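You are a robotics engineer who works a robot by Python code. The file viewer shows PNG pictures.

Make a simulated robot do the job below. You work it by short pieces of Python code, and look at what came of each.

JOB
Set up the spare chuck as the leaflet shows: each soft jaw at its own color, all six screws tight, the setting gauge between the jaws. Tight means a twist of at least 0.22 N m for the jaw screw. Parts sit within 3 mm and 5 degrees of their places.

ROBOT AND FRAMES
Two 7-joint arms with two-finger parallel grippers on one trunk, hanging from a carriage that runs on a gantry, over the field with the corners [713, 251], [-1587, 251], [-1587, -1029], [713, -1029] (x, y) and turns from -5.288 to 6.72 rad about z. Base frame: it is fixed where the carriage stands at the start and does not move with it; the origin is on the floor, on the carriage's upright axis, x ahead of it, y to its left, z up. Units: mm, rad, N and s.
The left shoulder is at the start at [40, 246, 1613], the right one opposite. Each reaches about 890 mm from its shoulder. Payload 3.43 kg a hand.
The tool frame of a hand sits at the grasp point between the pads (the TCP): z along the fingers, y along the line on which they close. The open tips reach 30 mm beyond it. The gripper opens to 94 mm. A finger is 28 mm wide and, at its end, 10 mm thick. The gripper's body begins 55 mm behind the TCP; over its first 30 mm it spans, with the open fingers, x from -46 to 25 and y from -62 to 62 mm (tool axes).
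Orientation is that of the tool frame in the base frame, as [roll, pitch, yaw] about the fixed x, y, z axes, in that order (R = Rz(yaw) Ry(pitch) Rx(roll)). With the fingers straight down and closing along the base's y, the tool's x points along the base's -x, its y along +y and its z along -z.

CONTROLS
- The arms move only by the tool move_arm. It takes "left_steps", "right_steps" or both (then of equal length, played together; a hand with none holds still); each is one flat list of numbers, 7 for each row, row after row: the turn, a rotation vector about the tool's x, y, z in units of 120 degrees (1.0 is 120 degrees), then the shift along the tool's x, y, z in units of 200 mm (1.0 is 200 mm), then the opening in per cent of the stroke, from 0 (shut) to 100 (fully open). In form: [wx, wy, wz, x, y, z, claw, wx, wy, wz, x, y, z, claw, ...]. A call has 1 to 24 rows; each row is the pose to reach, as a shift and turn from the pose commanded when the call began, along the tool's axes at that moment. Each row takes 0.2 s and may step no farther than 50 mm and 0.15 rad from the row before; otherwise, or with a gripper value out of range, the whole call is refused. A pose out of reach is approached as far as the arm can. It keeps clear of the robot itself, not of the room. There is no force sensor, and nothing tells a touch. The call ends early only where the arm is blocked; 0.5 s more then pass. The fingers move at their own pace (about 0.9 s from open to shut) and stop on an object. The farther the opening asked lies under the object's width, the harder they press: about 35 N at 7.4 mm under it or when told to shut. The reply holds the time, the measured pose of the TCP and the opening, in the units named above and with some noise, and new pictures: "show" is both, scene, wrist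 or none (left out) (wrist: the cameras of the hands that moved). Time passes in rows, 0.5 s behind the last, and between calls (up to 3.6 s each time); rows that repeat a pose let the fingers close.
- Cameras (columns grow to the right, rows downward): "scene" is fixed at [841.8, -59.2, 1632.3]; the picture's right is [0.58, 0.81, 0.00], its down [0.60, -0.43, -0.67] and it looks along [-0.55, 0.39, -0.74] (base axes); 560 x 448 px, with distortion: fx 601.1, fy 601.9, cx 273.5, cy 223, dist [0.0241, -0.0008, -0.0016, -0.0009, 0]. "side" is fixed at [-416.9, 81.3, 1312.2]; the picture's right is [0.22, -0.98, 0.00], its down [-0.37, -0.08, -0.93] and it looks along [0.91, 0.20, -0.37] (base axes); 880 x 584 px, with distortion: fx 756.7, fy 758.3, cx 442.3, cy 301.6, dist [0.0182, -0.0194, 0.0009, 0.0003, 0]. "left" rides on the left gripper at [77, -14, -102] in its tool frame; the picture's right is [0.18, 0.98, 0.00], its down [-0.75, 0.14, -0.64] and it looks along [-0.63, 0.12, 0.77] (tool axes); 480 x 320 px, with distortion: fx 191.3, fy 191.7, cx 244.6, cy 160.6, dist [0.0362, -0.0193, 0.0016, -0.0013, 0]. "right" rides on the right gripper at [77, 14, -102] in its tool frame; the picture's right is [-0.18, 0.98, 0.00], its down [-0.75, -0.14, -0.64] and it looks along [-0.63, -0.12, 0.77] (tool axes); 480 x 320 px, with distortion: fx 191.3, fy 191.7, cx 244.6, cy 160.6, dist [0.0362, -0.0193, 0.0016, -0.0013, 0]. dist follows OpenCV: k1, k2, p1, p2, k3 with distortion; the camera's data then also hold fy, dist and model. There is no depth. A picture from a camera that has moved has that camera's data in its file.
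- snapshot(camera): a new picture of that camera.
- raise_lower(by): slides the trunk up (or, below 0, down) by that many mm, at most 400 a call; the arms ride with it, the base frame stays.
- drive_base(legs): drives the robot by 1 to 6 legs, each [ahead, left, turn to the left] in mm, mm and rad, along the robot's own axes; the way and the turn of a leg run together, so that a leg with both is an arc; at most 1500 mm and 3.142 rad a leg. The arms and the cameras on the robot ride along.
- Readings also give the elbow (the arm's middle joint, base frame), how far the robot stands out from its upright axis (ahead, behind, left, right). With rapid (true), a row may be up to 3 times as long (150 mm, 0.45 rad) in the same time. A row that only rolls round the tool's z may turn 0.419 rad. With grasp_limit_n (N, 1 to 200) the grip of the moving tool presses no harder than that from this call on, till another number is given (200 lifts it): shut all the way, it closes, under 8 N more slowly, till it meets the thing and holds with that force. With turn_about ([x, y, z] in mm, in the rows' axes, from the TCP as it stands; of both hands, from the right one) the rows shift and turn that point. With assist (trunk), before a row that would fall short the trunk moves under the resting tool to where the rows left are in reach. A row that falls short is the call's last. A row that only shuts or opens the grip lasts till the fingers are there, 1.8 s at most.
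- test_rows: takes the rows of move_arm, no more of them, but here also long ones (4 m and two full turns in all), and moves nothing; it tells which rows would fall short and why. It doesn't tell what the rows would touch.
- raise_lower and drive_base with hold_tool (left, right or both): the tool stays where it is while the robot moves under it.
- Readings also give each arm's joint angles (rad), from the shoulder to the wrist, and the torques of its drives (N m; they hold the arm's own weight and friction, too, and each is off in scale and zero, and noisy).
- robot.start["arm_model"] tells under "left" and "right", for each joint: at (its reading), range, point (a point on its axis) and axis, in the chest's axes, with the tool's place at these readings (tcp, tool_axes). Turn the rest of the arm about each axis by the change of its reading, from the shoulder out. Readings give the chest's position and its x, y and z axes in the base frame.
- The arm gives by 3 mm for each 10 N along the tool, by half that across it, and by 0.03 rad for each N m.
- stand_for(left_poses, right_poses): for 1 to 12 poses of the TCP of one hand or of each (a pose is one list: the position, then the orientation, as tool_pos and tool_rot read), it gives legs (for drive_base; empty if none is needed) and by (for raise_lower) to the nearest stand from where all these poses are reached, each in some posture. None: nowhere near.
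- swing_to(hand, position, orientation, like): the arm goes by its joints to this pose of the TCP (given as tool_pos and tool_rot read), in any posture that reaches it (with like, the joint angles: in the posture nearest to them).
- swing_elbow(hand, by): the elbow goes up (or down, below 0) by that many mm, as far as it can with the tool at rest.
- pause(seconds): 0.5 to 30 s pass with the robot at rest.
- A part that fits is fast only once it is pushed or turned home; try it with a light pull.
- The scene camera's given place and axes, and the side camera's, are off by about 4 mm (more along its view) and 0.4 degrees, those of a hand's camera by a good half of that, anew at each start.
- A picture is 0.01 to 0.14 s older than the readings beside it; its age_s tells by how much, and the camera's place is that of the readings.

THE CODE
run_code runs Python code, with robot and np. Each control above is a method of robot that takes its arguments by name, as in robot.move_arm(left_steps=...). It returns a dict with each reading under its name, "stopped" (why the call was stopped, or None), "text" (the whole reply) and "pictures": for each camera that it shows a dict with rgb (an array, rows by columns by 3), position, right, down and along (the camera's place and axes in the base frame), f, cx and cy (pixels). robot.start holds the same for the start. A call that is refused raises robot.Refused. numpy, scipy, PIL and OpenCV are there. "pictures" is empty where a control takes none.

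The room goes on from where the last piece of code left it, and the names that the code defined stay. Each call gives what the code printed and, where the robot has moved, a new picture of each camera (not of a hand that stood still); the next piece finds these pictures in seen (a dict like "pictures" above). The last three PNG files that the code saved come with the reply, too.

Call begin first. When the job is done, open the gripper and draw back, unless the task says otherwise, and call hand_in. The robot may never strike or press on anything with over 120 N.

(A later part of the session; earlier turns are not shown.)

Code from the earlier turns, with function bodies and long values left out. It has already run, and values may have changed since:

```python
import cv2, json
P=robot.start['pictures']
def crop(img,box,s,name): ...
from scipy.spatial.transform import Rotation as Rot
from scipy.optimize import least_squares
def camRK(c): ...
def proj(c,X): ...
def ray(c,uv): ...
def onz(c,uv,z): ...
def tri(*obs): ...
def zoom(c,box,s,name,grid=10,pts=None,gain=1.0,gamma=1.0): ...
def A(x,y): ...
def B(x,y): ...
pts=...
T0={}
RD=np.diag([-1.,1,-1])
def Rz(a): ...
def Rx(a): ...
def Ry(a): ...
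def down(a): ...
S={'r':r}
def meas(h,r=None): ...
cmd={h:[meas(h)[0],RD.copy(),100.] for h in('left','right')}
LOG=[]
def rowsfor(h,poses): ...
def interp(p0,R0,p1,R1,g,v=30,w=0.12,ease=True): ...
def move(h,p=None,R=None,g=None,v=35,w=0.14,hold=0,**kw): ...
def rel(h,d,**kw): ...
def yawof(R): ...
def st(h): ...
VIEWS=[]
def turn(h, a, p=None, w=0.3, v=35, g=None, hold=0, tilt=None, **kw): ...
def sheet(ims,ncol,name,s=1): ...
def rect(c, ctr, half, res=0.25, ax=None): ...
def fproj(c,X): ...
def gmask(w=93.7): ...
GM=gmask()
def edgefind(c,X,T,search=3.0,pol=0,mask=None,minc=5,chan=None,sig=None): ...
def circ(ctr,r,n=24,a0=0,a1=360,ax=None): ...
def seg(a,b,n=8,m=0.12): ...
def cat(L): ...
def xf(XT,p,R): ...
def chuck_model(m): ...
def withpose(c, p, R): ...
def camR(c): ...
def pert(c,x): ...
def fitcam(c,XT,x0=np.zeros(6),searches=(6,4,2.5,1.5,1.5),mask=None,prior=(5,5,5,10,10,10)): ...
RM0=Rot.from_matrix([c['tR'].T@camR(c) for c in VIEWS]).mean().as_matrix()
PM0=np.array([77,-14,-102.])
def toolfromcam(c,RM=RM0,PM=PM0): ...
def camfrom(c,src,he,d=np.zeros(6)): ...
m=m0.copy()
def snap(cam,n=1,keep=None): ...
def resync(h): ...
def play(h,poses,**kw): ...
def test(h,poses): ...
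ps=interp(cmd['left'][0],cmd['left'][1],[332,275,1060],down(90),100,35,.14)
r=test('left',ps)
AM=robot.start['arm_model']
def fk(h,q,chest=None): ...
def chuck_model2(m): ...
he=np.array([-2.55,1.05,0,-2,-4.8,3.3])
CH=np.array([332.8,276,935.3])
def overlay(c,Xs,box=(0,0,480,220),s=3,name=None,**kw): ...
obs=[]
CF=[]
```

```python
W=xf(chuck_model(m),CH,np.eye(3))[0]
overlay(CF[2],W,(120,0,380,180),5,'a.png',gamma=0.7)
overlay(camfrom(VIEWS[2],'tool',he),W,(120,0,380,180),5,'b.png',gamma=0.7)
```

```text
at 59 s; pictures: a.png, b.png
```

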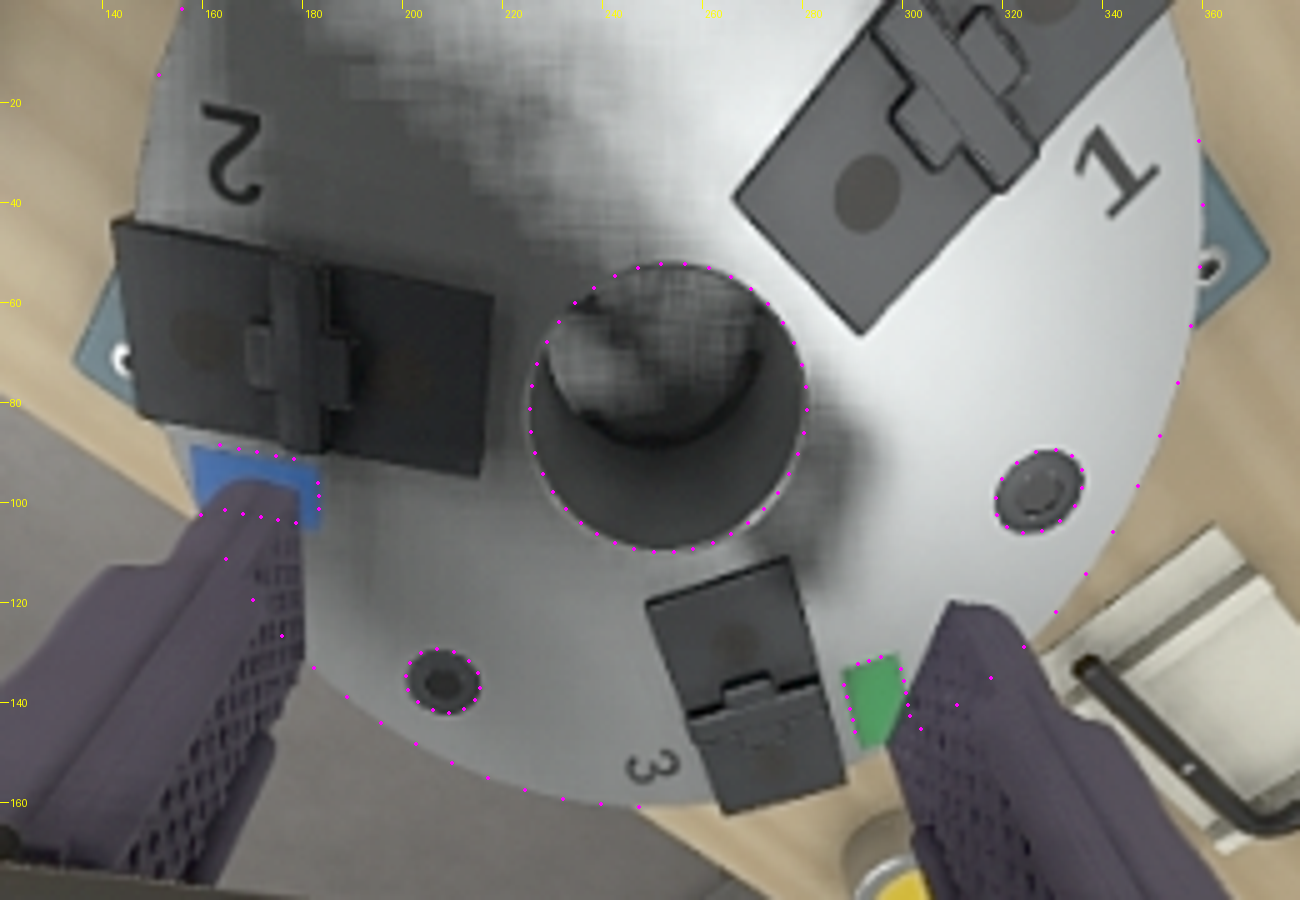

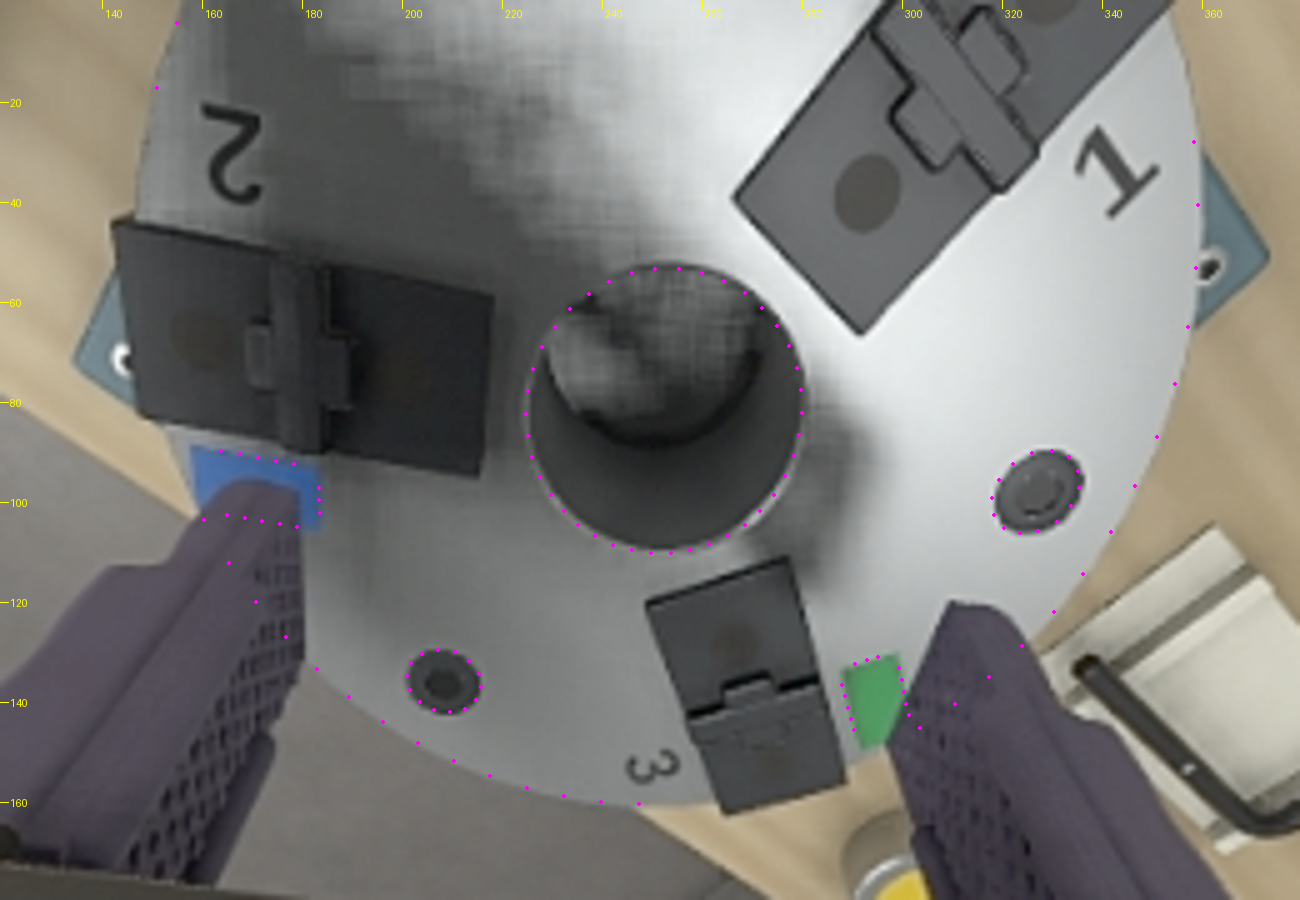

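```python
def rob(r,s=0.3,sig=0.4): return np.sign(r)*s*np.sqrt(np.log1p((r/s)**2))/sig
def chuckM(m,camloc):
    Ro,Rb,rb,rr,x0,y0,y1,zj,jw,j0,j1,zb,h0,h1,hr=m
    L=[circ([0,0,0],Rb,30)]
    for a in(90,210,330):
        cl=Rz(-a)@camloc
        zl=0 if cl[1]>jw else zj; zr=0 if cl[1]<-jw else zj; zi=0 if cl[0]<j0 else zj
        l=[circ([0,0,0],Ro,12,24,98),circ(Rz(60)@[rb,0,zb],rr,14),
           seg([x0,y0,0],[81,y0,0],4,.2),seg([x0,y1,0],[81,y1,0],4,.2),seg([x0,y0,0],[x0,y1,0],3,.3),
           seg([j0,jw,zl],[55,jw,zl],5,.15),seg([j0,-jw,zr],[55,-jw,zr],5,.15),seg([68,-jw,zr],[85,-jw,zr],3,.15),seg([j0,-jw,zi],[j0,jw,zi],6,.15)]
        L.append(xf(cat(l),np.zeros(3),Rz(a)))
    return cat(L)
mc=np.array([87.45,24.2,70,7.8,60,19,31,2,15,31.5,90,0,45,77,5.])
def chuckW(c,CH=None,yaw=None,m=None):
    CH=CHK[0] if CH is None else CH;yaw=CHK[1] if yaw is None else yaw
    return xf(chuckM(mc if m is None else m,Rz(-yaw)@(c['position']-CH)),CH,Rz(yaw))
CHK=[CH.copy(),0.]
idx=[0,1,2,3,4,5,6,7,8,9,11]
from scipy.sparse import lil_matrix
D=np.zeros((len(VIEWS),6));SD=np.array([.5,.5,.5,1.2,1.2,1.2])
for it,s in enumerate((2.5,1.8,1.3)):
    cs=[camfrom(c,'tool',he,d) for c,d in zip(VIEWS,D)]
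    obs=[edgefind(c,*chuckW(c),s,mask=GM) for c in cs]
    def f(y):
        mm=mc.copy();mm[idx]=y[10:21];Dd=y[21:].reshape(-1,6);out=[]
        for c,c1,d,(q,n,ok,b) in zip(VIEWS,cs,Dd,obs):
            W=chuckW(c1,y[6:9],y[9],mm)[0]
            out.append(rob(((fproj(camfrom(c,'tool',y[:6],d),W[ok])-q[ok])*n[ok]).sum(1)))
        return np.r_[np.concatenate(out),(Dd/SD).ravel(),y[:6]/[3,3,3,6,6,6]]
    o=least_squares(f,np.r_[he,CHK[0],CHK[1],mc[idx],D.ravel()],max_nfev=12);y=o.x
    he=y[:6];CHK=[y[6:9],y[9]];mc[idx]=y[10:21];D=y[21:].reshape(-1,6)
    print(he,CHK,mc,np.median(abs(o.fun))*.4)
print(D,D.std(0));print(np.sqrt(np.diag(np.linalg.inv(o.jac.T@o.jac)))[:21])
CF=[camfrom(c,'tool',he,d) for c,d in zip(VIEWS,D)]
# averaged top view of one master jaw
def avgrect(cs,ctr,half,res,ax=None):
    acc=0;wt=0
    for c in cs:
        cc=dict(c);cc['rgb']=np.dstack([c['rgb'],np.where(GM,0,255).astype(np.uint8)])
        im=rect(cc,ctr,half,res,ax)[0].astype(float);w=(im[...,3]>250)/np.linalg.norm(c['position']-ctr)**4
        acc=acc+im[...,:3]*w[...,None];wt=wt+w
    return (acc/np.maximum(wt,1e-20)[...,None])
ims=[]
for z in (mc[7],mc[7]+3):
  for a in(90,210,330):
    R=Rz(a+CHK[1]);im=avgrect(CF,CHK[0]+R@[61,0,z],(35,20),0.125,(R[:,0],R[:,1]));ims.append(np.clip((im-20)*4,0,255).astype(np.uint8))
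sheet(ims,3,'a.png')
```

```text
[-3.7   0.98  1.24 -3.36 -0.78  4.03] [array([332.8 , 275.99, 934.21]), np.float64(-0.03978813706473948)] [87.57 24.41 70.    7.79 60.04 19.01 31.02  2.3  14.94 31.04 90.    0.36 45.   77.    5.  ] 0.0963257981648043
[-3.74  0.98  1.22 -3.3  -0.62  3.88] [array([332.8 , 275.99, 934.22]), np.float64(-0.02719513168223793)] [87.57 24.45 70.    7.81 60.04 19.   31.02  2.31 14.95 31.04 90.    0.37 45.   77.    5.  ] 0.09246487977265043
[-3.72  0.99  1.19 -3.33 -0.65  4.11] [array([332.81, 275.99, 934.23]), np.float64(-0.04066943454023621)] [87.58 24.45 70.01  7.81 60.04 19.   31.02  2.3  14.95 31.05 90.    0.36 45.   77.    5.  ] 0.09199814094255966
[[ 0.21 -0.7   0.19 -0.19 -0.48  0.34]
 [-0.34 -0.04 -0.02  0.37 -0.01  0.24]
 [-0.3  -0.11 -0.27  0.15 -0.13  0.76]
 [ 0.46  0.9  -0.27  0.8  -0.44 -0.48]
 [ 0.01 -0.06  0.5   0.02 -0.08  0.13]
 [ 0.03 -0.56 -0.03 -0.4   0.01  0.52]
 [-0.48 -1.03 -0.26 -0.8   0.3   0.09]
 [-0.08 -0.56 -0.91 -0.25  0.02 -0.7 ]
 [ 0.25  0.22  0.43 -0.37 -0.29 -0.3 ]
 [-0.25 -0.45  0.41 -0.36 -0.16 -0.55]
 [ 0.04 -0.08  0.19 -0.16 -0.08 -0.86]
 [-0.59  0.63 -0.43  0.61  0.32  1.06]
 [ 0.18  0.53  0.2  -0.12 -0.04  0.77]
 [ 0.23  0.44  0.42  0.21 -0.66 -0.24]
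 [-0.3  -0.02 -0.26  0.44  0.2  -0.18]
 [ 0.87  0.37 -0.2  -0.19 -0.59 -0.74]
 [-0.3   0.43  0.22 -0.01  0.07  0.46]
 [ 0.37  0.08  0.09  0.11 -0.01 -0.65]] [0.36 0.5  0.36 0.38 0.27 0.57]
[0.34 0.28 0.99 0.77 0.72 2.79 0.13 0.13 0.59 0.16 0.37 0.11 0.29 0.04 0.25 0.09 0.13 0.11 0.07 0.13 0.08]
at 59 s; pictures: a.png
```

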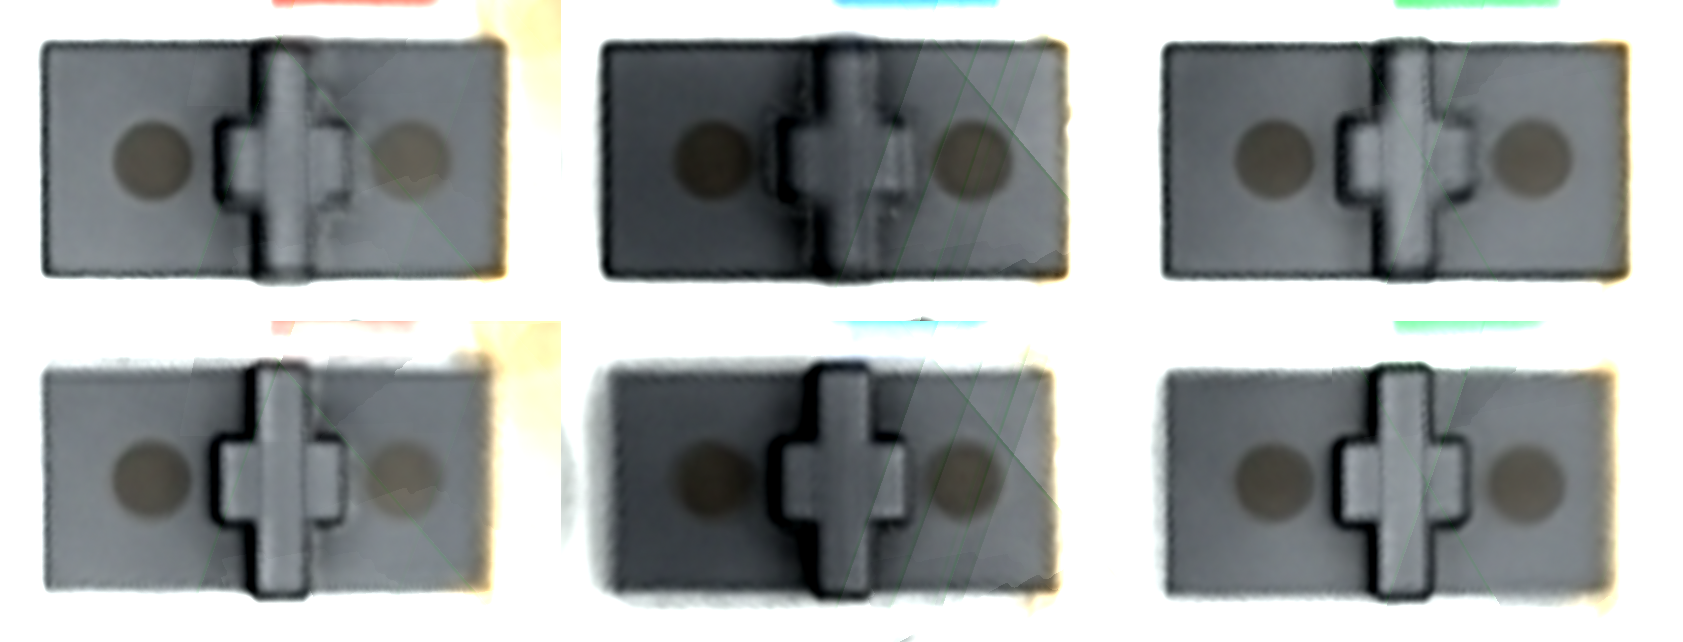

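```python
def solve(f,x0,**kw): return least_squares(f,np.array(x0,float),**kw)
def fitcam2(c,modelfn,searches=(3,2,1.3),mask=None,prior=(.6,.6,.6,1.2,1.2,1.2),x0=None):
    x=np.zeros(6) if x0 is None else np.array(x0,float);XT=modelfn(c)
    for s in searches:
        q,n,ok,b=edgefind(pert(c,x),XT[0],XT[1],s,mask=mask)
        f=lambda y:np.r_[rob(((fproj(pert(c,y),XT[0][ok])-q[ok])*n[ok]).sum(1),max(.3,s/5)),y/np.array(prior)]
        o=least_squares(f,x);x=o.x
    return pert(c,x),x,ok.sum(),np.median(abs(o.fun[:-6]))*.4
FIX={}
for cam,Z in(('scene',0),('side',1)):
    c=snap(cam,4) if 0 else P[cam]
    known={'bore':CHK[0],'b1':CHK[0]+Rz(150)@[70,0,.3],'b2':CHK[0]+Rz(270)@[70,0,.3],'b3':CHK[0]+Rz(30)@[70,0,.3]}
    f=lambda y:np.r_[np.concatenate([fproj(pert(c,y),X)[0]-pts[k][Z] for k,X in known.items()])/.4,y/[4,4,4,7,7,7]]
    x0=solve(f,np.zeros(6)).x
    c2,x,nn,e=fitcam2(c,chuckW,(2,1.5,1.2),prior=(4,4,4,7,7,7),x0=x0);print(cam,x0,x,nn,e);FIX[cam]=x
def fixed(c,cam): return pert(c,FIX[cam])
cS,cD=fixed(P['scene'],'scene'),fixed(P['side'],'side')
for k,(a,b) in pts.items():
    X,e=tri((cS,a),(cD,b));T0[k]=X;print(k,X,e)
print(tri((cS,(301,153)),(cD,(158,478))),tri((cS,(459,302)),(cD,(318,321))))
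Xl=tri((cS,(301,153)),(cD,(158,478)))[0];Xr=tri((cS,(459,302)),(cD,(318,321)))[0]
for c,uv,x in((cS,(377,5),Xl[0]),(cD,(213,144),Xr[0])):
    d=ray(c,uv)[0];print(c['position']+d*(x-c['position'][0])/d[0])
```

```text
scene [-0.9   3.55 -1.87  3.64 -3.89 -5.14] [-3.48  7.4  -4.97  1.27 -3.41 -4.31] 198 0.09227301940109044
side [-1.21 -0.09 -0.51 -0.3  -0.75  2.51] [-0.5   1.51 -0.44 -2.58 -0.86  1.95] 193 0.1259727823150256
bore [333.11 275.91 933.94] [array([ 0., -0.]), array([0.1, 0. ])]
b1 [271.56 310.89 935.16] [array([ 0., -0.]), array([0., 0.])]
b2 [332.33 206.08 935.1 ] [array([ 0.1, -0. ]), array([0.1, 0. ])]
b3 [392.84 310.89 934.83] [array([-0.,  0.]), array([-0.1, -0. ])]
pl_sw [244.68 187.84 862.72] [array([ 0.2, -0.2]), array([0.4, 0.2])]
pl_se [420.25 187.56 862.48] [array([ 0.3, -0.2]), array([0.4, 0.1])]
cover [295.12 435.31 877.92] [array([-0.1,  0.1]), array([-0.2, -0.1])]
stop [413.   443.21 873.34] [array([-0.1,  0.1]), array([-0.1, -0.1])]
gauge [521.8  200.21 875.25] [array([ 0., -0.]), array([0., 0.])]
g_out [197.61 418.59 885.61] [array([ 0.1, -0.1]), array([0.2, 0.1])]
g_in [166.16 413.63 885.36] [array([ 0., -0.]), array([0.1, 0. ])]
r_out [163.38 293.82 885.29] [array([ 0.2, -0.1]), array([0.3, 0.2])]
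r_in [135.56 278.34 885.32] [array([ 0.1, -0.1]), array([0.3, 0.1])]
b_out [153.99 207.16 885.26] [array([ 0.2, -0.1]), array([0.4, 0.2])]
b_in [127.26 189.09 885.36] [array([ 0.2, -0.2]), array([0.5, 0.2])]
s1 [502.82 443.63 895.25] [array([-0.2,  0.3]), array([-0.3, -0.2])]
s2 [502.63 407.44 895.65] [array([-0.2,  0.2]), array([-0.2, -0.2])]
s3 [538.73 443.25 895.88] [array([-0.1,  0.1]), array([-0.2, -0.1])]
s4 [538.67 407.74 895.67] [array([-0.1,  0.2]), array([-0.2, -0.1])]
s5 [575.09 443.37 895.43] [array([-0.2,  0.2]), array([-0.2, -0.2])]
s6 [574.95 407.37 895.34] [array([-0.1,  0.1]), array([-0.1, -0.1])]
keytip [593.4  327.7  865.22] [array([-0.2,  0.2]), array([-0.2, -0.1])]
red [307.64 346.96 934.43] [array([-0.,  0.]), array([-0.1, -0. ])]
blue [283.32 219.17 934.36] [array([ 0.1, -0.1]), array([0.2, 0.1])]
green [406.71 262.21 934.59] [array([-0.,  0.]), array([-0., -0.])]
kr [333.82 337.18 940.52] [array([ 0.1, -0.1]), array([0.2, 0.1])]
kb [281.31 243.26 940.93] [array([-0.8,  0.7]), array([-1.4, -0.7])]
kg [387.04 245.95 940.19] [array([ 0.7, -0.7]), array([1.1, 0.5])]
(array([156.81, 508.26, 854.13]), [array([-0.4,  0.6]), array([-1.1, -0.8])]) (array([574.19, 496.44, 852.9 ]), [array([-0.3,  0.4]), array([-0.4, -0.3])])
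[ 156.81  661.46 1110.72]
[ 574.19  638.43 1113.87]
at 59 s; pictures: none, as the robot has not moved
```

```python
def cal(c): 
    return camfrom(c,'tool',he) if c['cam']=='left' else fixed(c,c['cam'])
SV={}
def survey(name,xy,z,yaws,off=-10,zsafe=None):
    ims=[]
    for a in yaws:
        p=np.r_[xy,z]+Rz(a)@[off,0,0]
        if zsafe: 
            move('left',np.r_[cmd['left'][0][:2],max(zsafe,cmd['left'][0][2])]);turn('left',a,np.r_[p[:2],zsafe])
        turn('left',a,p,hold=1)
        c=cal(snap('left',2));SV.setdefault(name,[]).append(c);ims.append(c['rgb'][:200,120:360])
    st('left');return ims
turn('left',90,[295,435,1000])
ims=survey('cover',[295,435],935,[90,40,140],off=5)
move('left',[295,435,980]);turn('left',140,[413,443,980])
ims+=survey('stop',[413,443],935,[140,90,40],off=5)
rel('left',[0,0,50])
sheet(ims,3,'a.png',2.2)
```

```text
left p [290.5 439.3 933.5] d [-0.67  1.09 -1.5 ] erot(mrad) [ 3.3 -0.1  0.1] yaw 140.0 w 93.7 q [0.098, -0.229, 0.869, 1.323, 0.571, -1.148, 1.042] tq [8.36, 4.05, -2.2, 7.1, 0.04, 0.02, -0.19]
left p [415.8 447.7 934.5] d [-1.03  1.49 -0.5 ] erot(mrad) [ 1.9 -6.3  8.5] yaw 40.5 w 93.7 q [0.171, 0.138, 0.44, 0.972, -0.133, -1.176, 0.374] tq [11.47, 7.96, 0.31, 7.2, -0.09, 0.01, -0.12]
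at 78 s; pictures: scene, left, side, a.png
```

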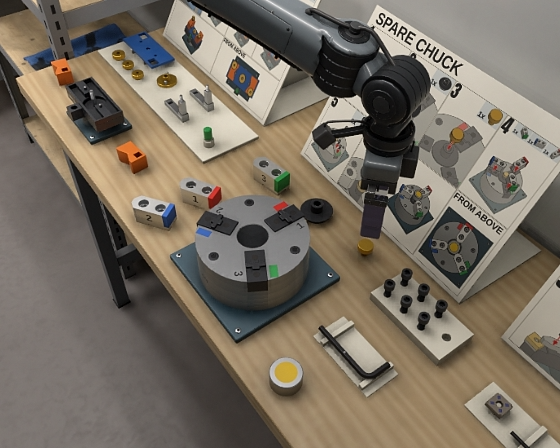

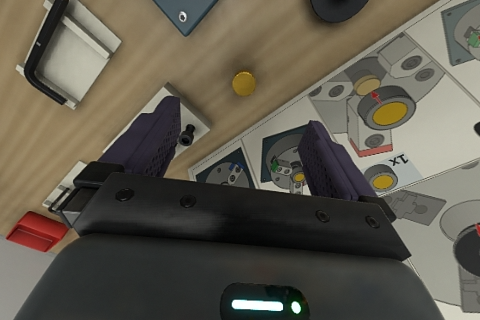

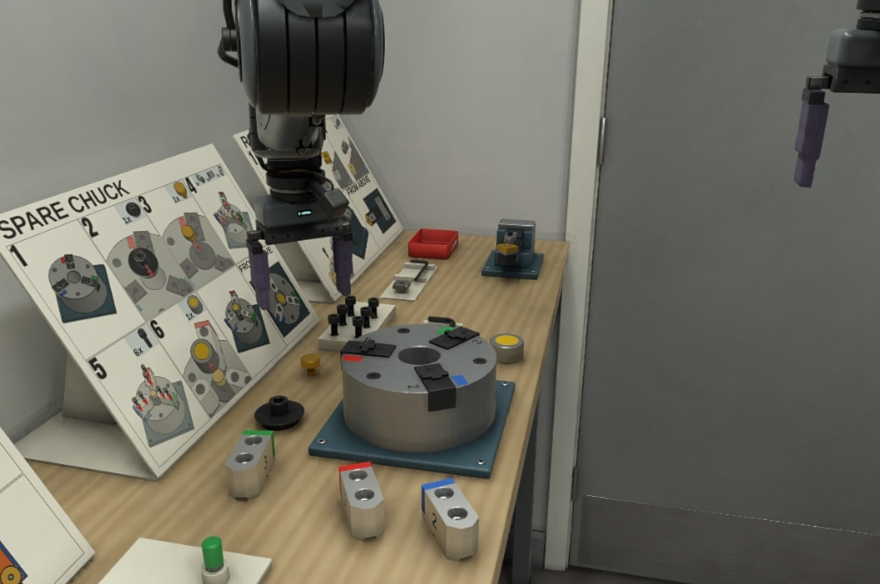

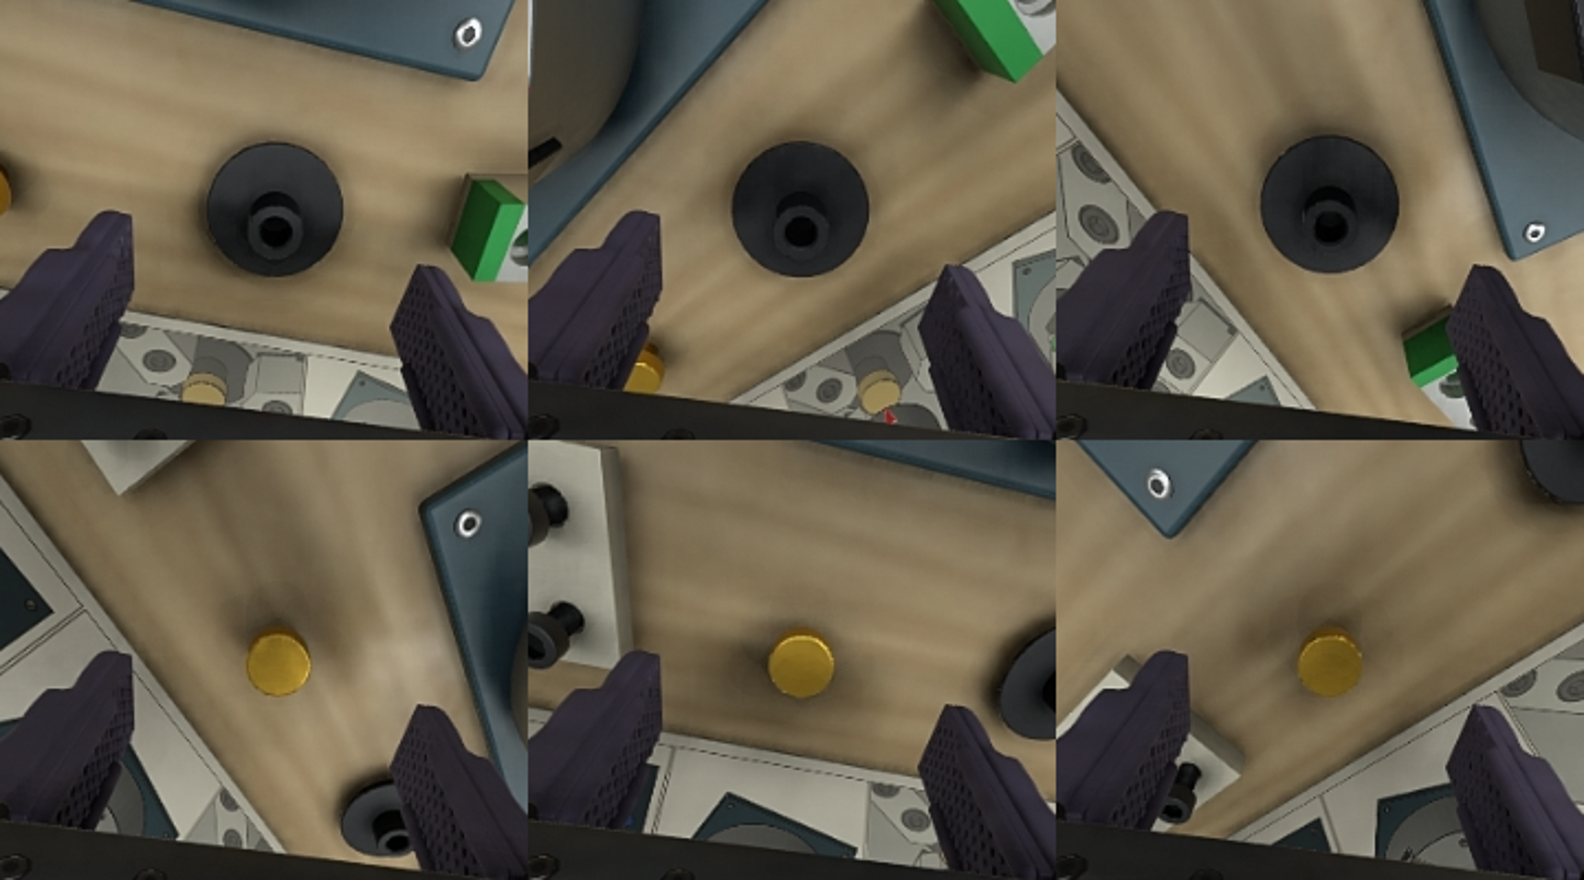

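```python
def revol(c,p,items,R=np.eye(3)):
    cl=R.T@(c['position']-p);az=np.degrees(np.arctan2(cl[1],cl[0]));L=[]
    for it in items:
        k=it[0]
        if k=='full': L.append(circ([0,0,it[2]],it[1],20))
        elif k=='near': L.append(circ([0,0,it[2]],it[1],10,az-(it[3] if len(it)>3 else 70),az+(it[3] if len(it)>3 else 70)))
        elif k=='far': L.append(circ([0,0,it[2]],it[1],12,az+180-(it[3] if len(it)>3 else 80),az+180+(it[3] if len(it)>3 else 80)))
        elif k=='side':
            d=np.degrees(np.arccos(min(1,it[1]/max(np.hypot(cl[0],cl[1]),1e-6))))
            for s in(1,-1):
                e=Rz(az+s*d)@[it[1],0,0];L.append(seg(e+[0,0,it[2]],e+[0,0,it[3]],4,.2))
    return xf(cat(L),p,R)
def fitobj(cs,fn,x0,sd,searches=(2.5,1.8,1.3),camsd=0.45,verbose=True,masks=None,minc=4):
    # fn(c,x)->(X,T); every view may shift by camsd mm
    x0=np.array(x0,float);nx=len(x0);y=np.r_[x0,np.zeros(3*len(cs))]
    mv=lambda c,d:dict(c,position=c['position']+d)
    for s in searches:
        obs=[edgefind(mv(c,y[nx+3*i:nx+3*i+3]),*fn(c,y[:nx]),s,mask=(masks[i] if masks else (GM if c.get('cam')=='left' else None)),minc=minc) for i,c in enumerate(cs)]
        def f(y):
            return np.r_[np.concatenate([rob(((fproj(mv(c,y[nx+3*i:nx+3*i+3]),fn(c,y[:nx])[0][ok])-q[ok])*n[ok]).sum(1),max(.3,s/5)) for i,(c,(q,n,ok,b)) in enumerate(zip(cs,obs))]),(y[:nx]-x0)/np.array(sd),y[nx:]/camsd]
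        o=least_squares(f,y,max_nfev=20);y=o.x
    se=np.sqrt(np.diag(np.linalg.inv(o.jac.T@o.jac)))[:nx]
    if verbose: print('fit',y[:nx],'+-',se,'res %.2f'%(np.median(abs(o.fun))*.4),'n',[int(ob[2].sum()) for ob in obs])
    return y[:nx],[mv(c,y[nx+3*i:nx+3*i+3]) for i,c in enumerate(cs)]
def showfit(cs,fn,x,name,half=45,size=400,ncol=4,gamma=0.7,dots=True):
    ims=[]
    for c in cs:
        X=fn(c,x)[0];uv=fproj(c,X);ctr=X.mean(0);u,v=fproj(c,ctr)[0];hp=int(max(8,half*c['f']/((ctr-c['position'])@c['along'])))
        box=(int(u)-hp,int(v)-hp,int(u)+hp,int(v)+hp)
        ims.append(np.array(zoom(c,box,size/(2*hp),None,0,pts=uv if dots else None,gamma=gamma).resize((size,size))))
    sheet(ims,min(ncol,len(ims)),name)
cS,cD=cal(snap('scene',4)),cal(snap('side',4))
def coverM(c,x):
    # x,y,ztop,rhub,rhole,zdisc,rdisc,zdisc_bottom
    return revol(c,np.r_[x[:2],0],[('full',x[4],x[2]),('far',x[3],x[2]),('side',x[3],x[5]+3,x[2]),('far',x[6],x[5],60) if c['cam']=='left' else ('far',x[6],x[5],100),('near',x[6],x[7],85)])
cs=SV['cover']+[cS,cD]
xc,cc=fitobj(cs,coverM,[295.1,435.3,878,10,5,862,28,860],[3,3,2,2,2,3,3,3]);showfit(cc,coverM,xc,'a.png',ncol=3,size=500,gamma=0.5)
def stopM(c,x): return revol(c,np.r_[x[:2],0],[('far',x[3],x[2],85),('near',x[3],x[4],80)])
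cs=SV['stop']+[cS,cD]
xs,cc=fitobj(cs,stopM,[413,443.2,873.3,12,866],[3,3,2,2,3]);showfit(cc,stopM,xs,'b.png',25,ncol=3,size=500)
```

```text
fit [295.08 435.57 876.68  11.16   6.29 860.93  28.85 860.58] +- [0.23 0.25 0.38 0.08 0.06 0.44 0.1  0.41] res 0.17 n [62, 58, 55, 59, 60]
fit [413.07 443.71 874.15  12.47 865.  ] +- [0.25 0.27 0.45 0.1  0.44] res 0.17 n [20, 20, 22, 22, 22]
at 78 s; pictures: a.png, b.png
```

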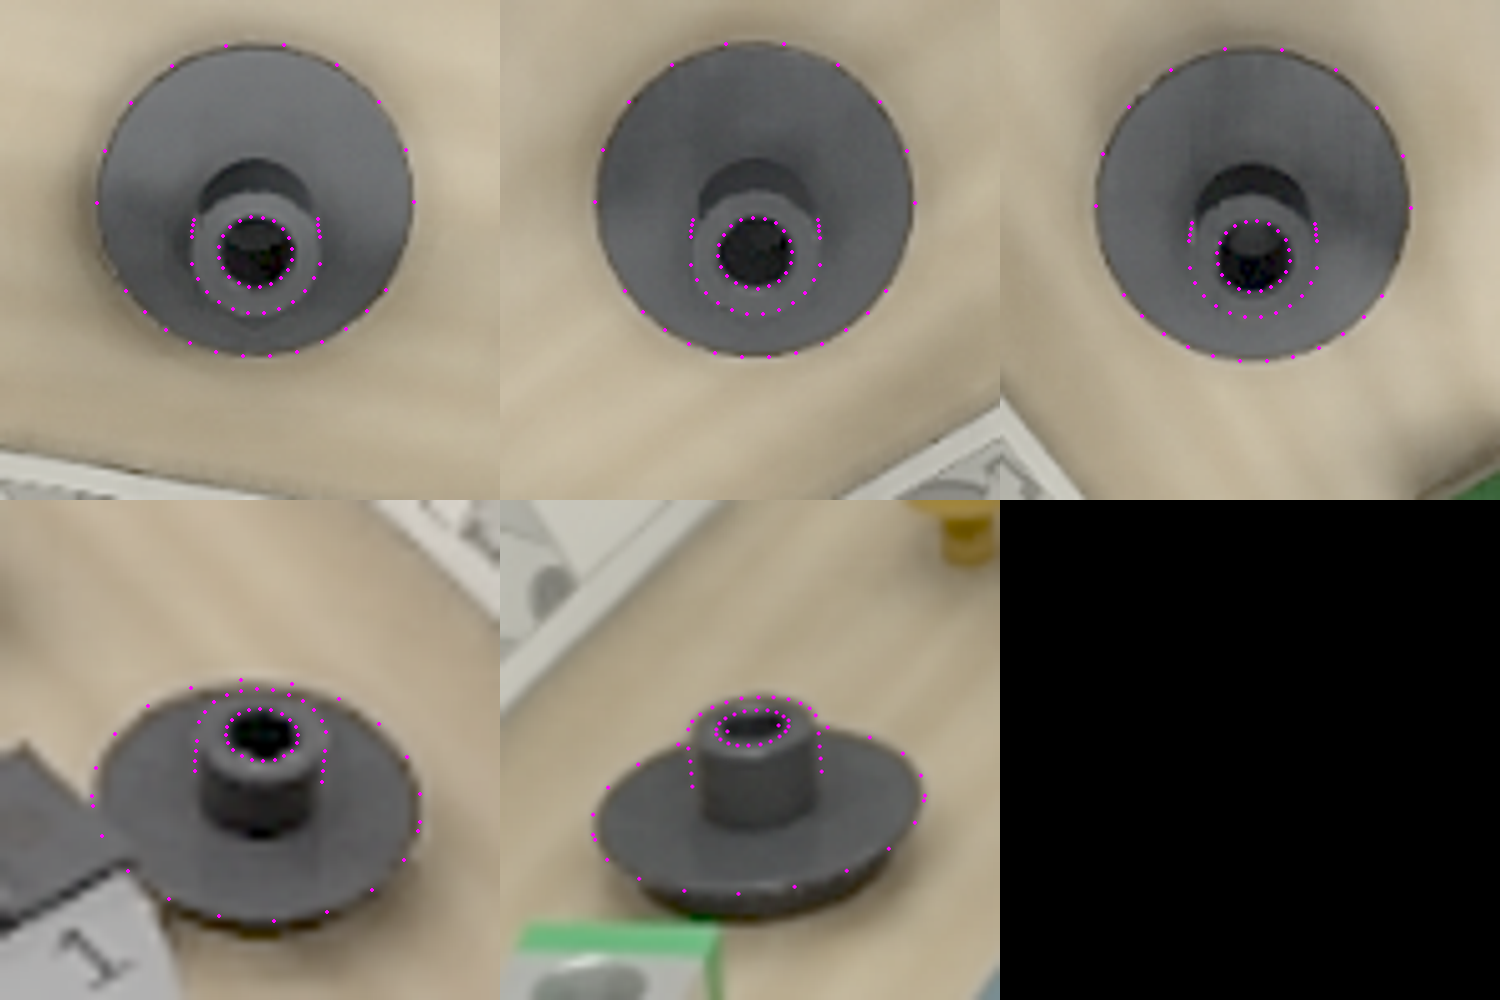

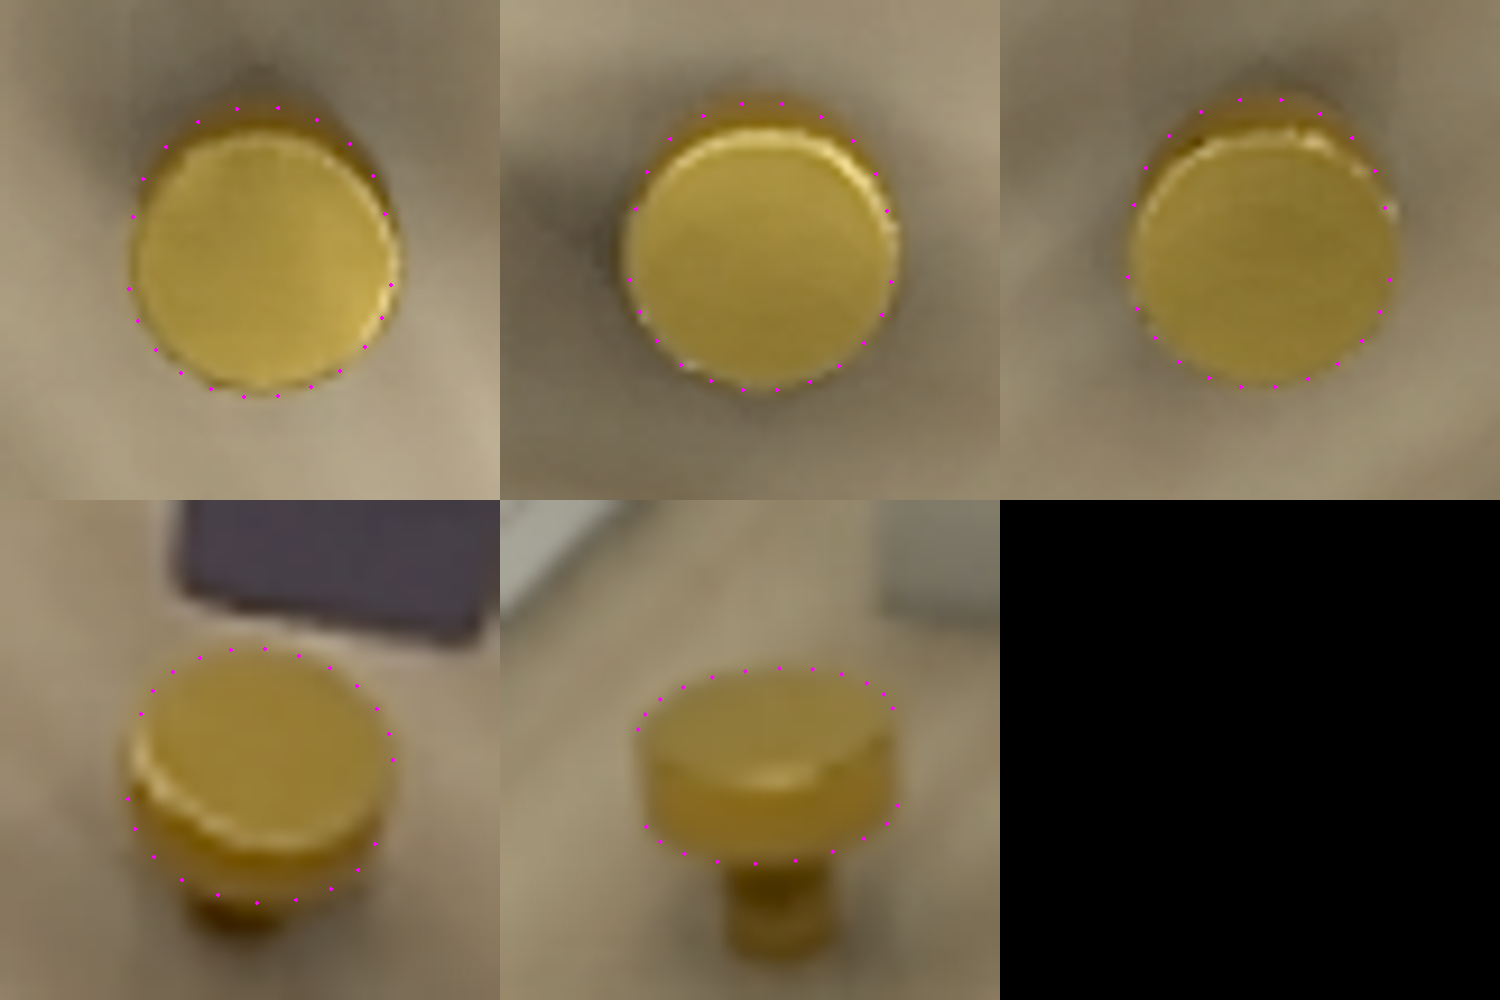

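```python
def blend(h,k=0.4):
    p,R=meas(h);cmd[h][0]=cmd[h][0]+k*(p-cmd[h][0]);cmd[h][1]=Rot.from_rotvec(k*Rot.from_matrix(R@cmd[h][1].T).as_rotvec()).as_matrix()@cmd[h][1]
cmd['left'][1]=Rot.from_rotvec(np.array([4,-3.5,5])/1000).as_matrix()@cmd['left'][1]
move('left',R=down(40))
turn('left',90,[295.1,435.6,985]);move('left',[295.1,435.6,930],g=45,hold=3);st('left')
def fingers(c,w=None,p=None,R=None):
    p=c['tp'] if p is None else p;R=c['tR'] if R is None else R;w=c['w'] if w is None else w;L=[]
    for s in(1,-1):
        y=s*w/2;y2=s*(w/2+10)
        L+=[seg([14,y,30],[-14,y,30],8,0),seg([14,y,30],[14,y2,30],4,0),seg([14,y,30],[14,y,-10],8,0),seg([-14,y,30],[-14,y,-10],8,0)]
    return xf(cat(L),p,R)
c=cal(snap('left',2));cS,cD=cal(snap('scene',3)),cal(snap('side',3))
showfit([c,cS,cD],lambda c_,x:cat([fingers(c),coverM(c_,xc)]),None,'a.png',55,560,3,gamma=0.5)
```

```text
left p [293.9 436.5 930.7] d [-1.2  0.9  0.7] erot(mrad) [-2.   1.6 -0.2] yaw 90.0 w 42.3 q [-0.059, -0.12, 0.682, 1.34, 0.164, -1.216, 0.726] tq [5.78, 4.06, -0.81, 7.96, -0.01, 0.04, -0.14]
at 82 s; pictures: scene, left, side, a.png
```

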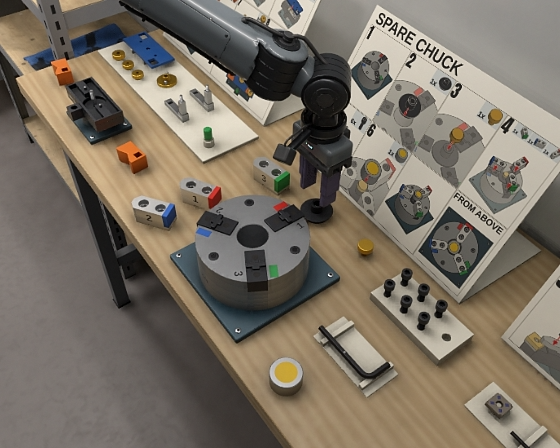

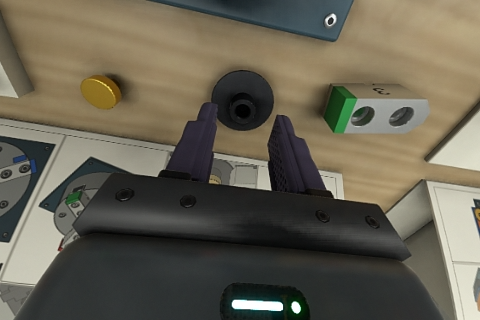

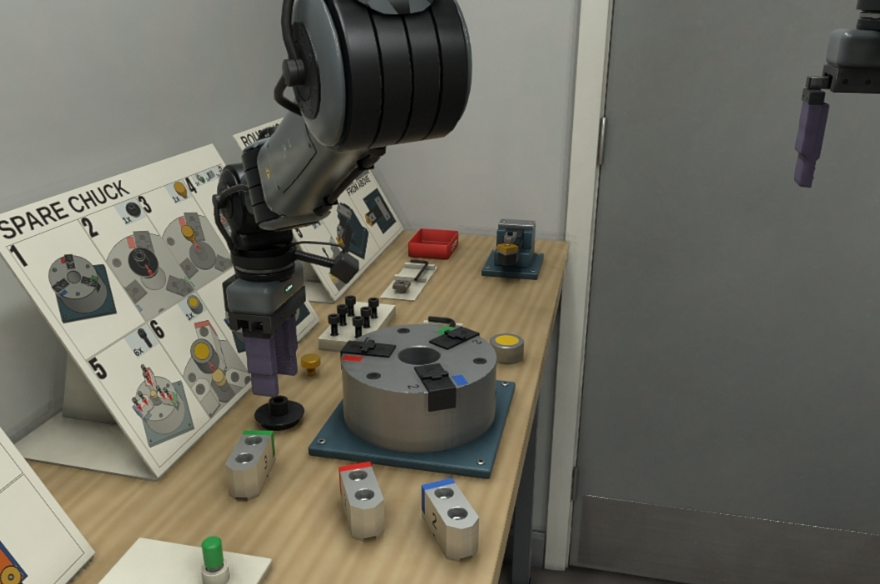

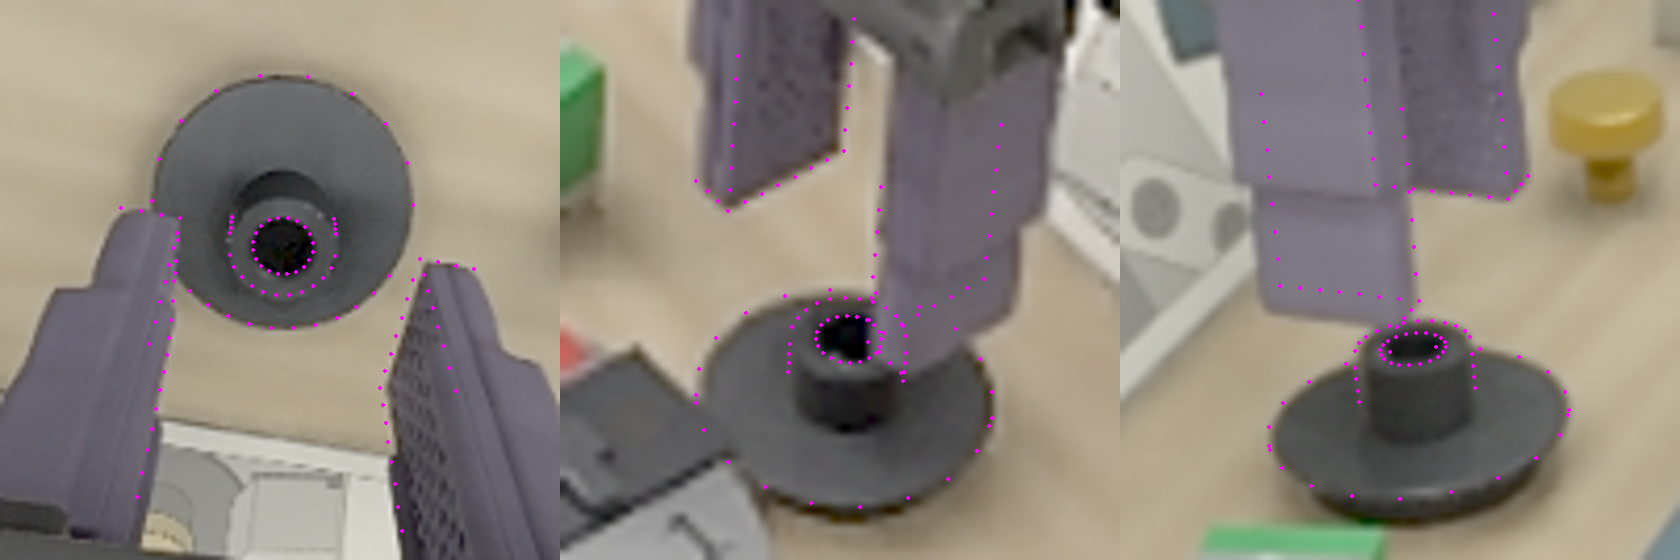

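```python
def fine(h,p,tol=0.7,n=2,k=0.8,axes=(1,1,1)):
    for i in range(n):
        e=(np.array(p)-meas(h)[0])*axes
        if np.abs(e).max()<tol: break
        rel(h,k*e,hold=1)
def grip(h,g,**kw):
    p,R,_=cmd[h];r=play(h,[(p,R,g)],**kw);return r[h+'_gripper_width']
tgt=np.array([295.1,435.6,895])
move('left',tgt+[1.0,-0.8,8],v=15,hold=1);st('left')
fine('left',tgt+[0,0,8]);rel('left',[0,0,-8],v=6,hold=1);st('left')
print(grip('left',0));st('left')
rel('left',[0,0,25],v=10,hold=1);st('left')
c=cal(snap('left',2));cS,cD=cal(snap('scene',3)),cal(snap('side',3))
x=xc.copy();x[[2,5,7]]+=25
showfit([c,cS,cD],coverM,x,'a.png',55,560,3,gamma=0.5)
```

```text
left p [295.9 437.8 904.9] d [-0.2  3.   1.9] erot(mrad) [-2.   1.6 -0.2] yaw 90.0 w 42.3 q [-0.021, -0.099, 0.702, 1.218, 0.15, -1.136, 0.73] tq [5.98, 4.14, -0.42, 7.14, -0.13, 0.11, -0.13]
left p [294.2 433.7 895.1] d [-1.18  0.42  0.66] erot(mrad) [-3.   3.6 -1.2] yaw 89.9 w 42.3 q [-0.01, -0.094, 0.705, 1.176, 0.147, -1.105, 0.731] tq [6.86, 4.79, -0.64, 7.52, -0.1, 0.13, -0.13]
21.5
left p [294.7 433.5 895.3] d [-0.68  0.22  0.86] erot(mrad) [-1.   3.6 -1.2] yaw 89.9 w 21.5 q [-0.01, -0.094, 0.703, 1.176, 0.148, -1.107, 0.731] tq [6.45, 5.17, -0.47, 7.17, -0.04, 0.04, -0.15]
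left p [294.3 433.6 919.2] d [-1.08  0.32 -0.24] erot(mrad) [-3.   1.6 -1.2] yaw 89.9 w 21.5 q [-0.045, -0.119, 0.688, 1.297, 0.168, -1.183, 0.723] tq [6.45, 4.4, -0.97, 8.33, 0.03, 0.0, -0.16]
at 87 s; pictures: scene, left, side, a.png
```

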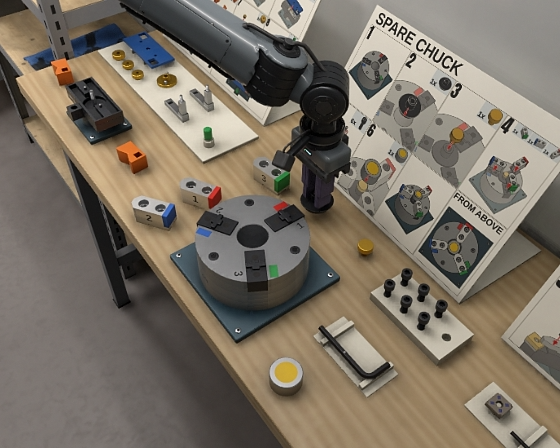

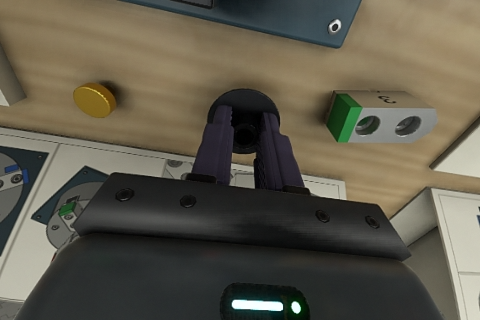

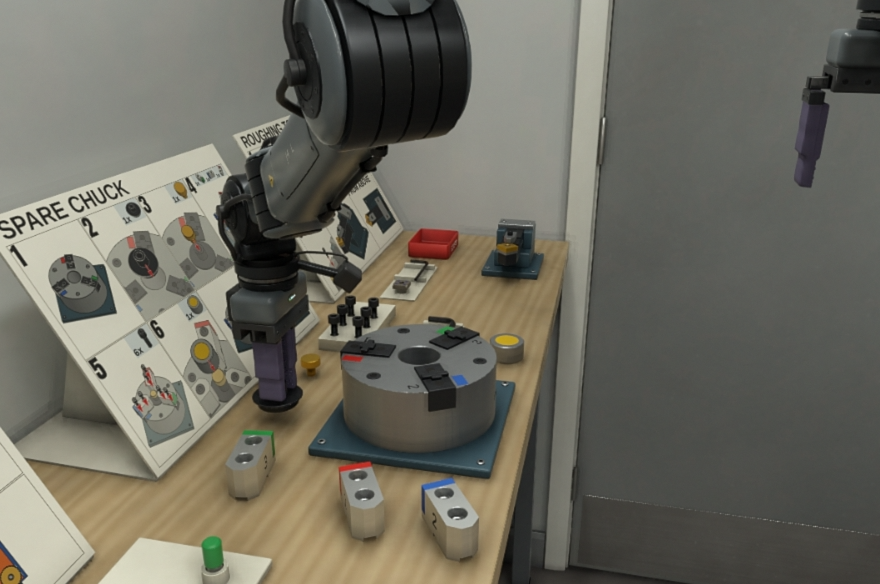

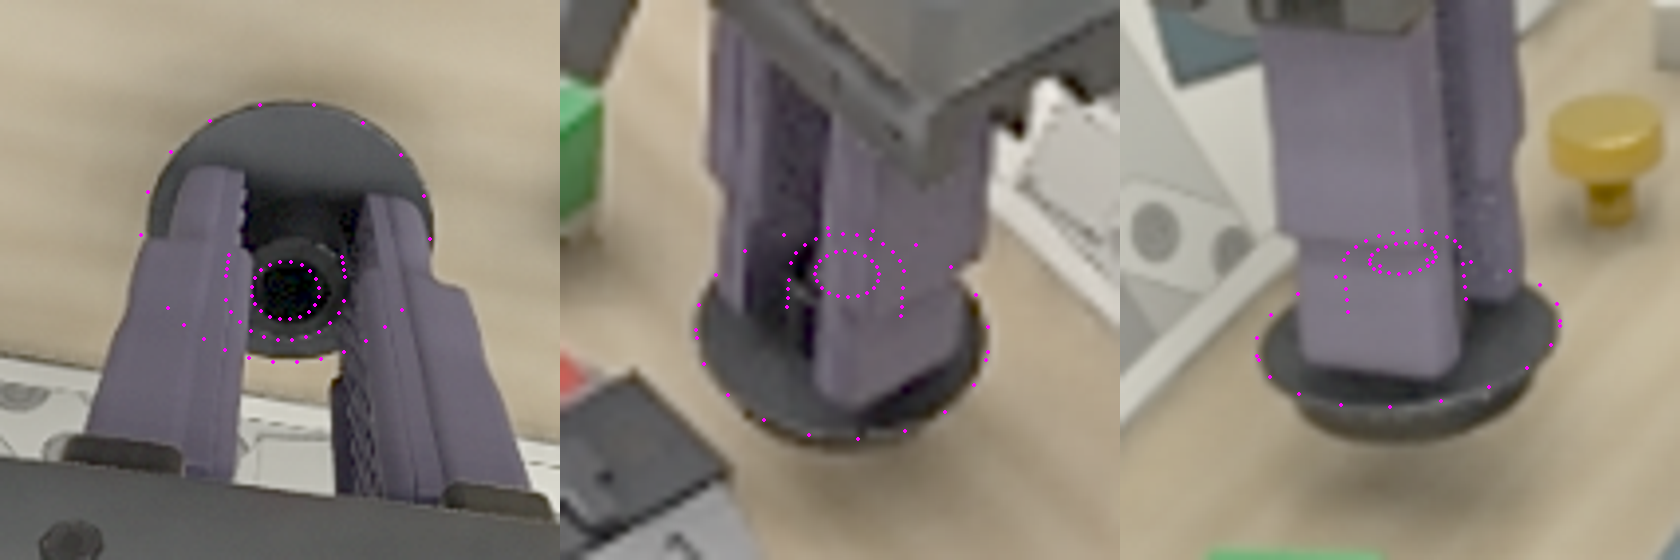

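```python
def handcam(c):
    # the wrist camera, in the tool frame
    return withpose(c,PM0+he[:3],Rot.from_rotvec(he[3:]/1000).as_matrix()@RM0)
def tooloft(c):
    R=camR(c)@(Rot.from_rotvec(he[3:]/1000).as_matrix()@RM0).T;return c['position']-R@(PM0+he[:3]),R
def boxpts(x,y,z): return np.array([[a,b,d] for a in x for b in y for d in z],float)
def gmask(c,extra=(),pad=2):
    hc=handcam(c);m=np.zeros((320,480),np.uint8);w=c['w']/2
    cv2.fillPoly(m,[np.array([(0,320),(50,210),(72,178),(108,170),(378,200),(415,255),(470,320)])],1)
    for s in(1,-1):
        for b in(boxpts((-14,14),(s*w,s*(w+10.5)),(30,0)),boxpts((-16,16),(s*w,s*(w+15)),(8,-45)),boxpts((-18,18),(s*w,s*(w+17)),(-38,-55))):
            cv2.fillConvexPoly(m,cv2.convexHull(np.round(fproj(hc,b+[0,.5,0])).astype(np.int32)),1)
    for X in extra: cv2.fillConvexPoly(m,cv2.convexHull(np.round(fproj(hc,X)).astype(np.int32)),1)
    if pad: m=cv2.dilate(m,np.ones((2*pad+1,2*pad+1),np.uint8))
    return m>0
def coverH(c,x): return revol(c,np.r_[x[:3]],[('full',6.29,0),('far',28.85,-15.8,25),('near',28.85,-16.1,60)],R=RD)
hc=handcam(c);xh,_=fitobj([hc],coverH,[-2,0,18.5],[2,2,1],camsd=1e-3,masks=[gmask(c,pad=1)])
def locate(extra=(),model=None,n=2,ms=None,prior=(.7,.7,.7,1.2,1.2,1.2),searches=(3,2,1.3)):
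    c=cal(snap('left',n));mk=gmask(c,extra)
    if ms is not None: mk=mk|ms(c)
    c2,x,nn,e=fitcam2(c,model or chuckW,searches,mask=mk,prior=prior)
    p,R=tooloft(c2);print('  locate: true-meas',p-c['tp'],x[3:],'n',nn,'res %.2f'%e);return c2,p,R
rel('left',[0,0,85],v=25)
move('left',[332.8,275,1003]);move('left',[332.8,274,992],v=8,hold=1);st('left')
ex=[circ(xh+[0,0,16],30.5,16)[0]]
c2,p,R=locate(ex);print('cover centre',p+R@xh,'bore',CHK[0])
overlay(c2,np.vstack([chuckW(c2)[0],coverH(handcam(c2),xh)[0]@R.T+p]),(100,0,400,200),4.5,'a.png',gamma=.7)
```

```text
fit [-1.56  0.38 18.05] +- [0.22 0.17 0.4 ] res 0.11 n [28]
left p [331.4 274.1 991.5] d [-1.4  0.1 -0.5] erot(mrad) [-3.   1.6 -1.2] yaw 89.9 w 21.5 q [-0.223, -0.112, 0.086, 1.627, 0.468, -1.375, 1.002] tq [6.54, -0.38, -1.07, 8.81, -0.04, 0.11, -0.1]
  locate: true-meas [0.46 0.94 0.27] [ 0.81 -0.16  0.48] n 109 res 0.08
cover centre [331.46 276.57 973.72] bore [332.81 275.99 934.23]
at 91 s; pictures: scene, left, side, a.png
```

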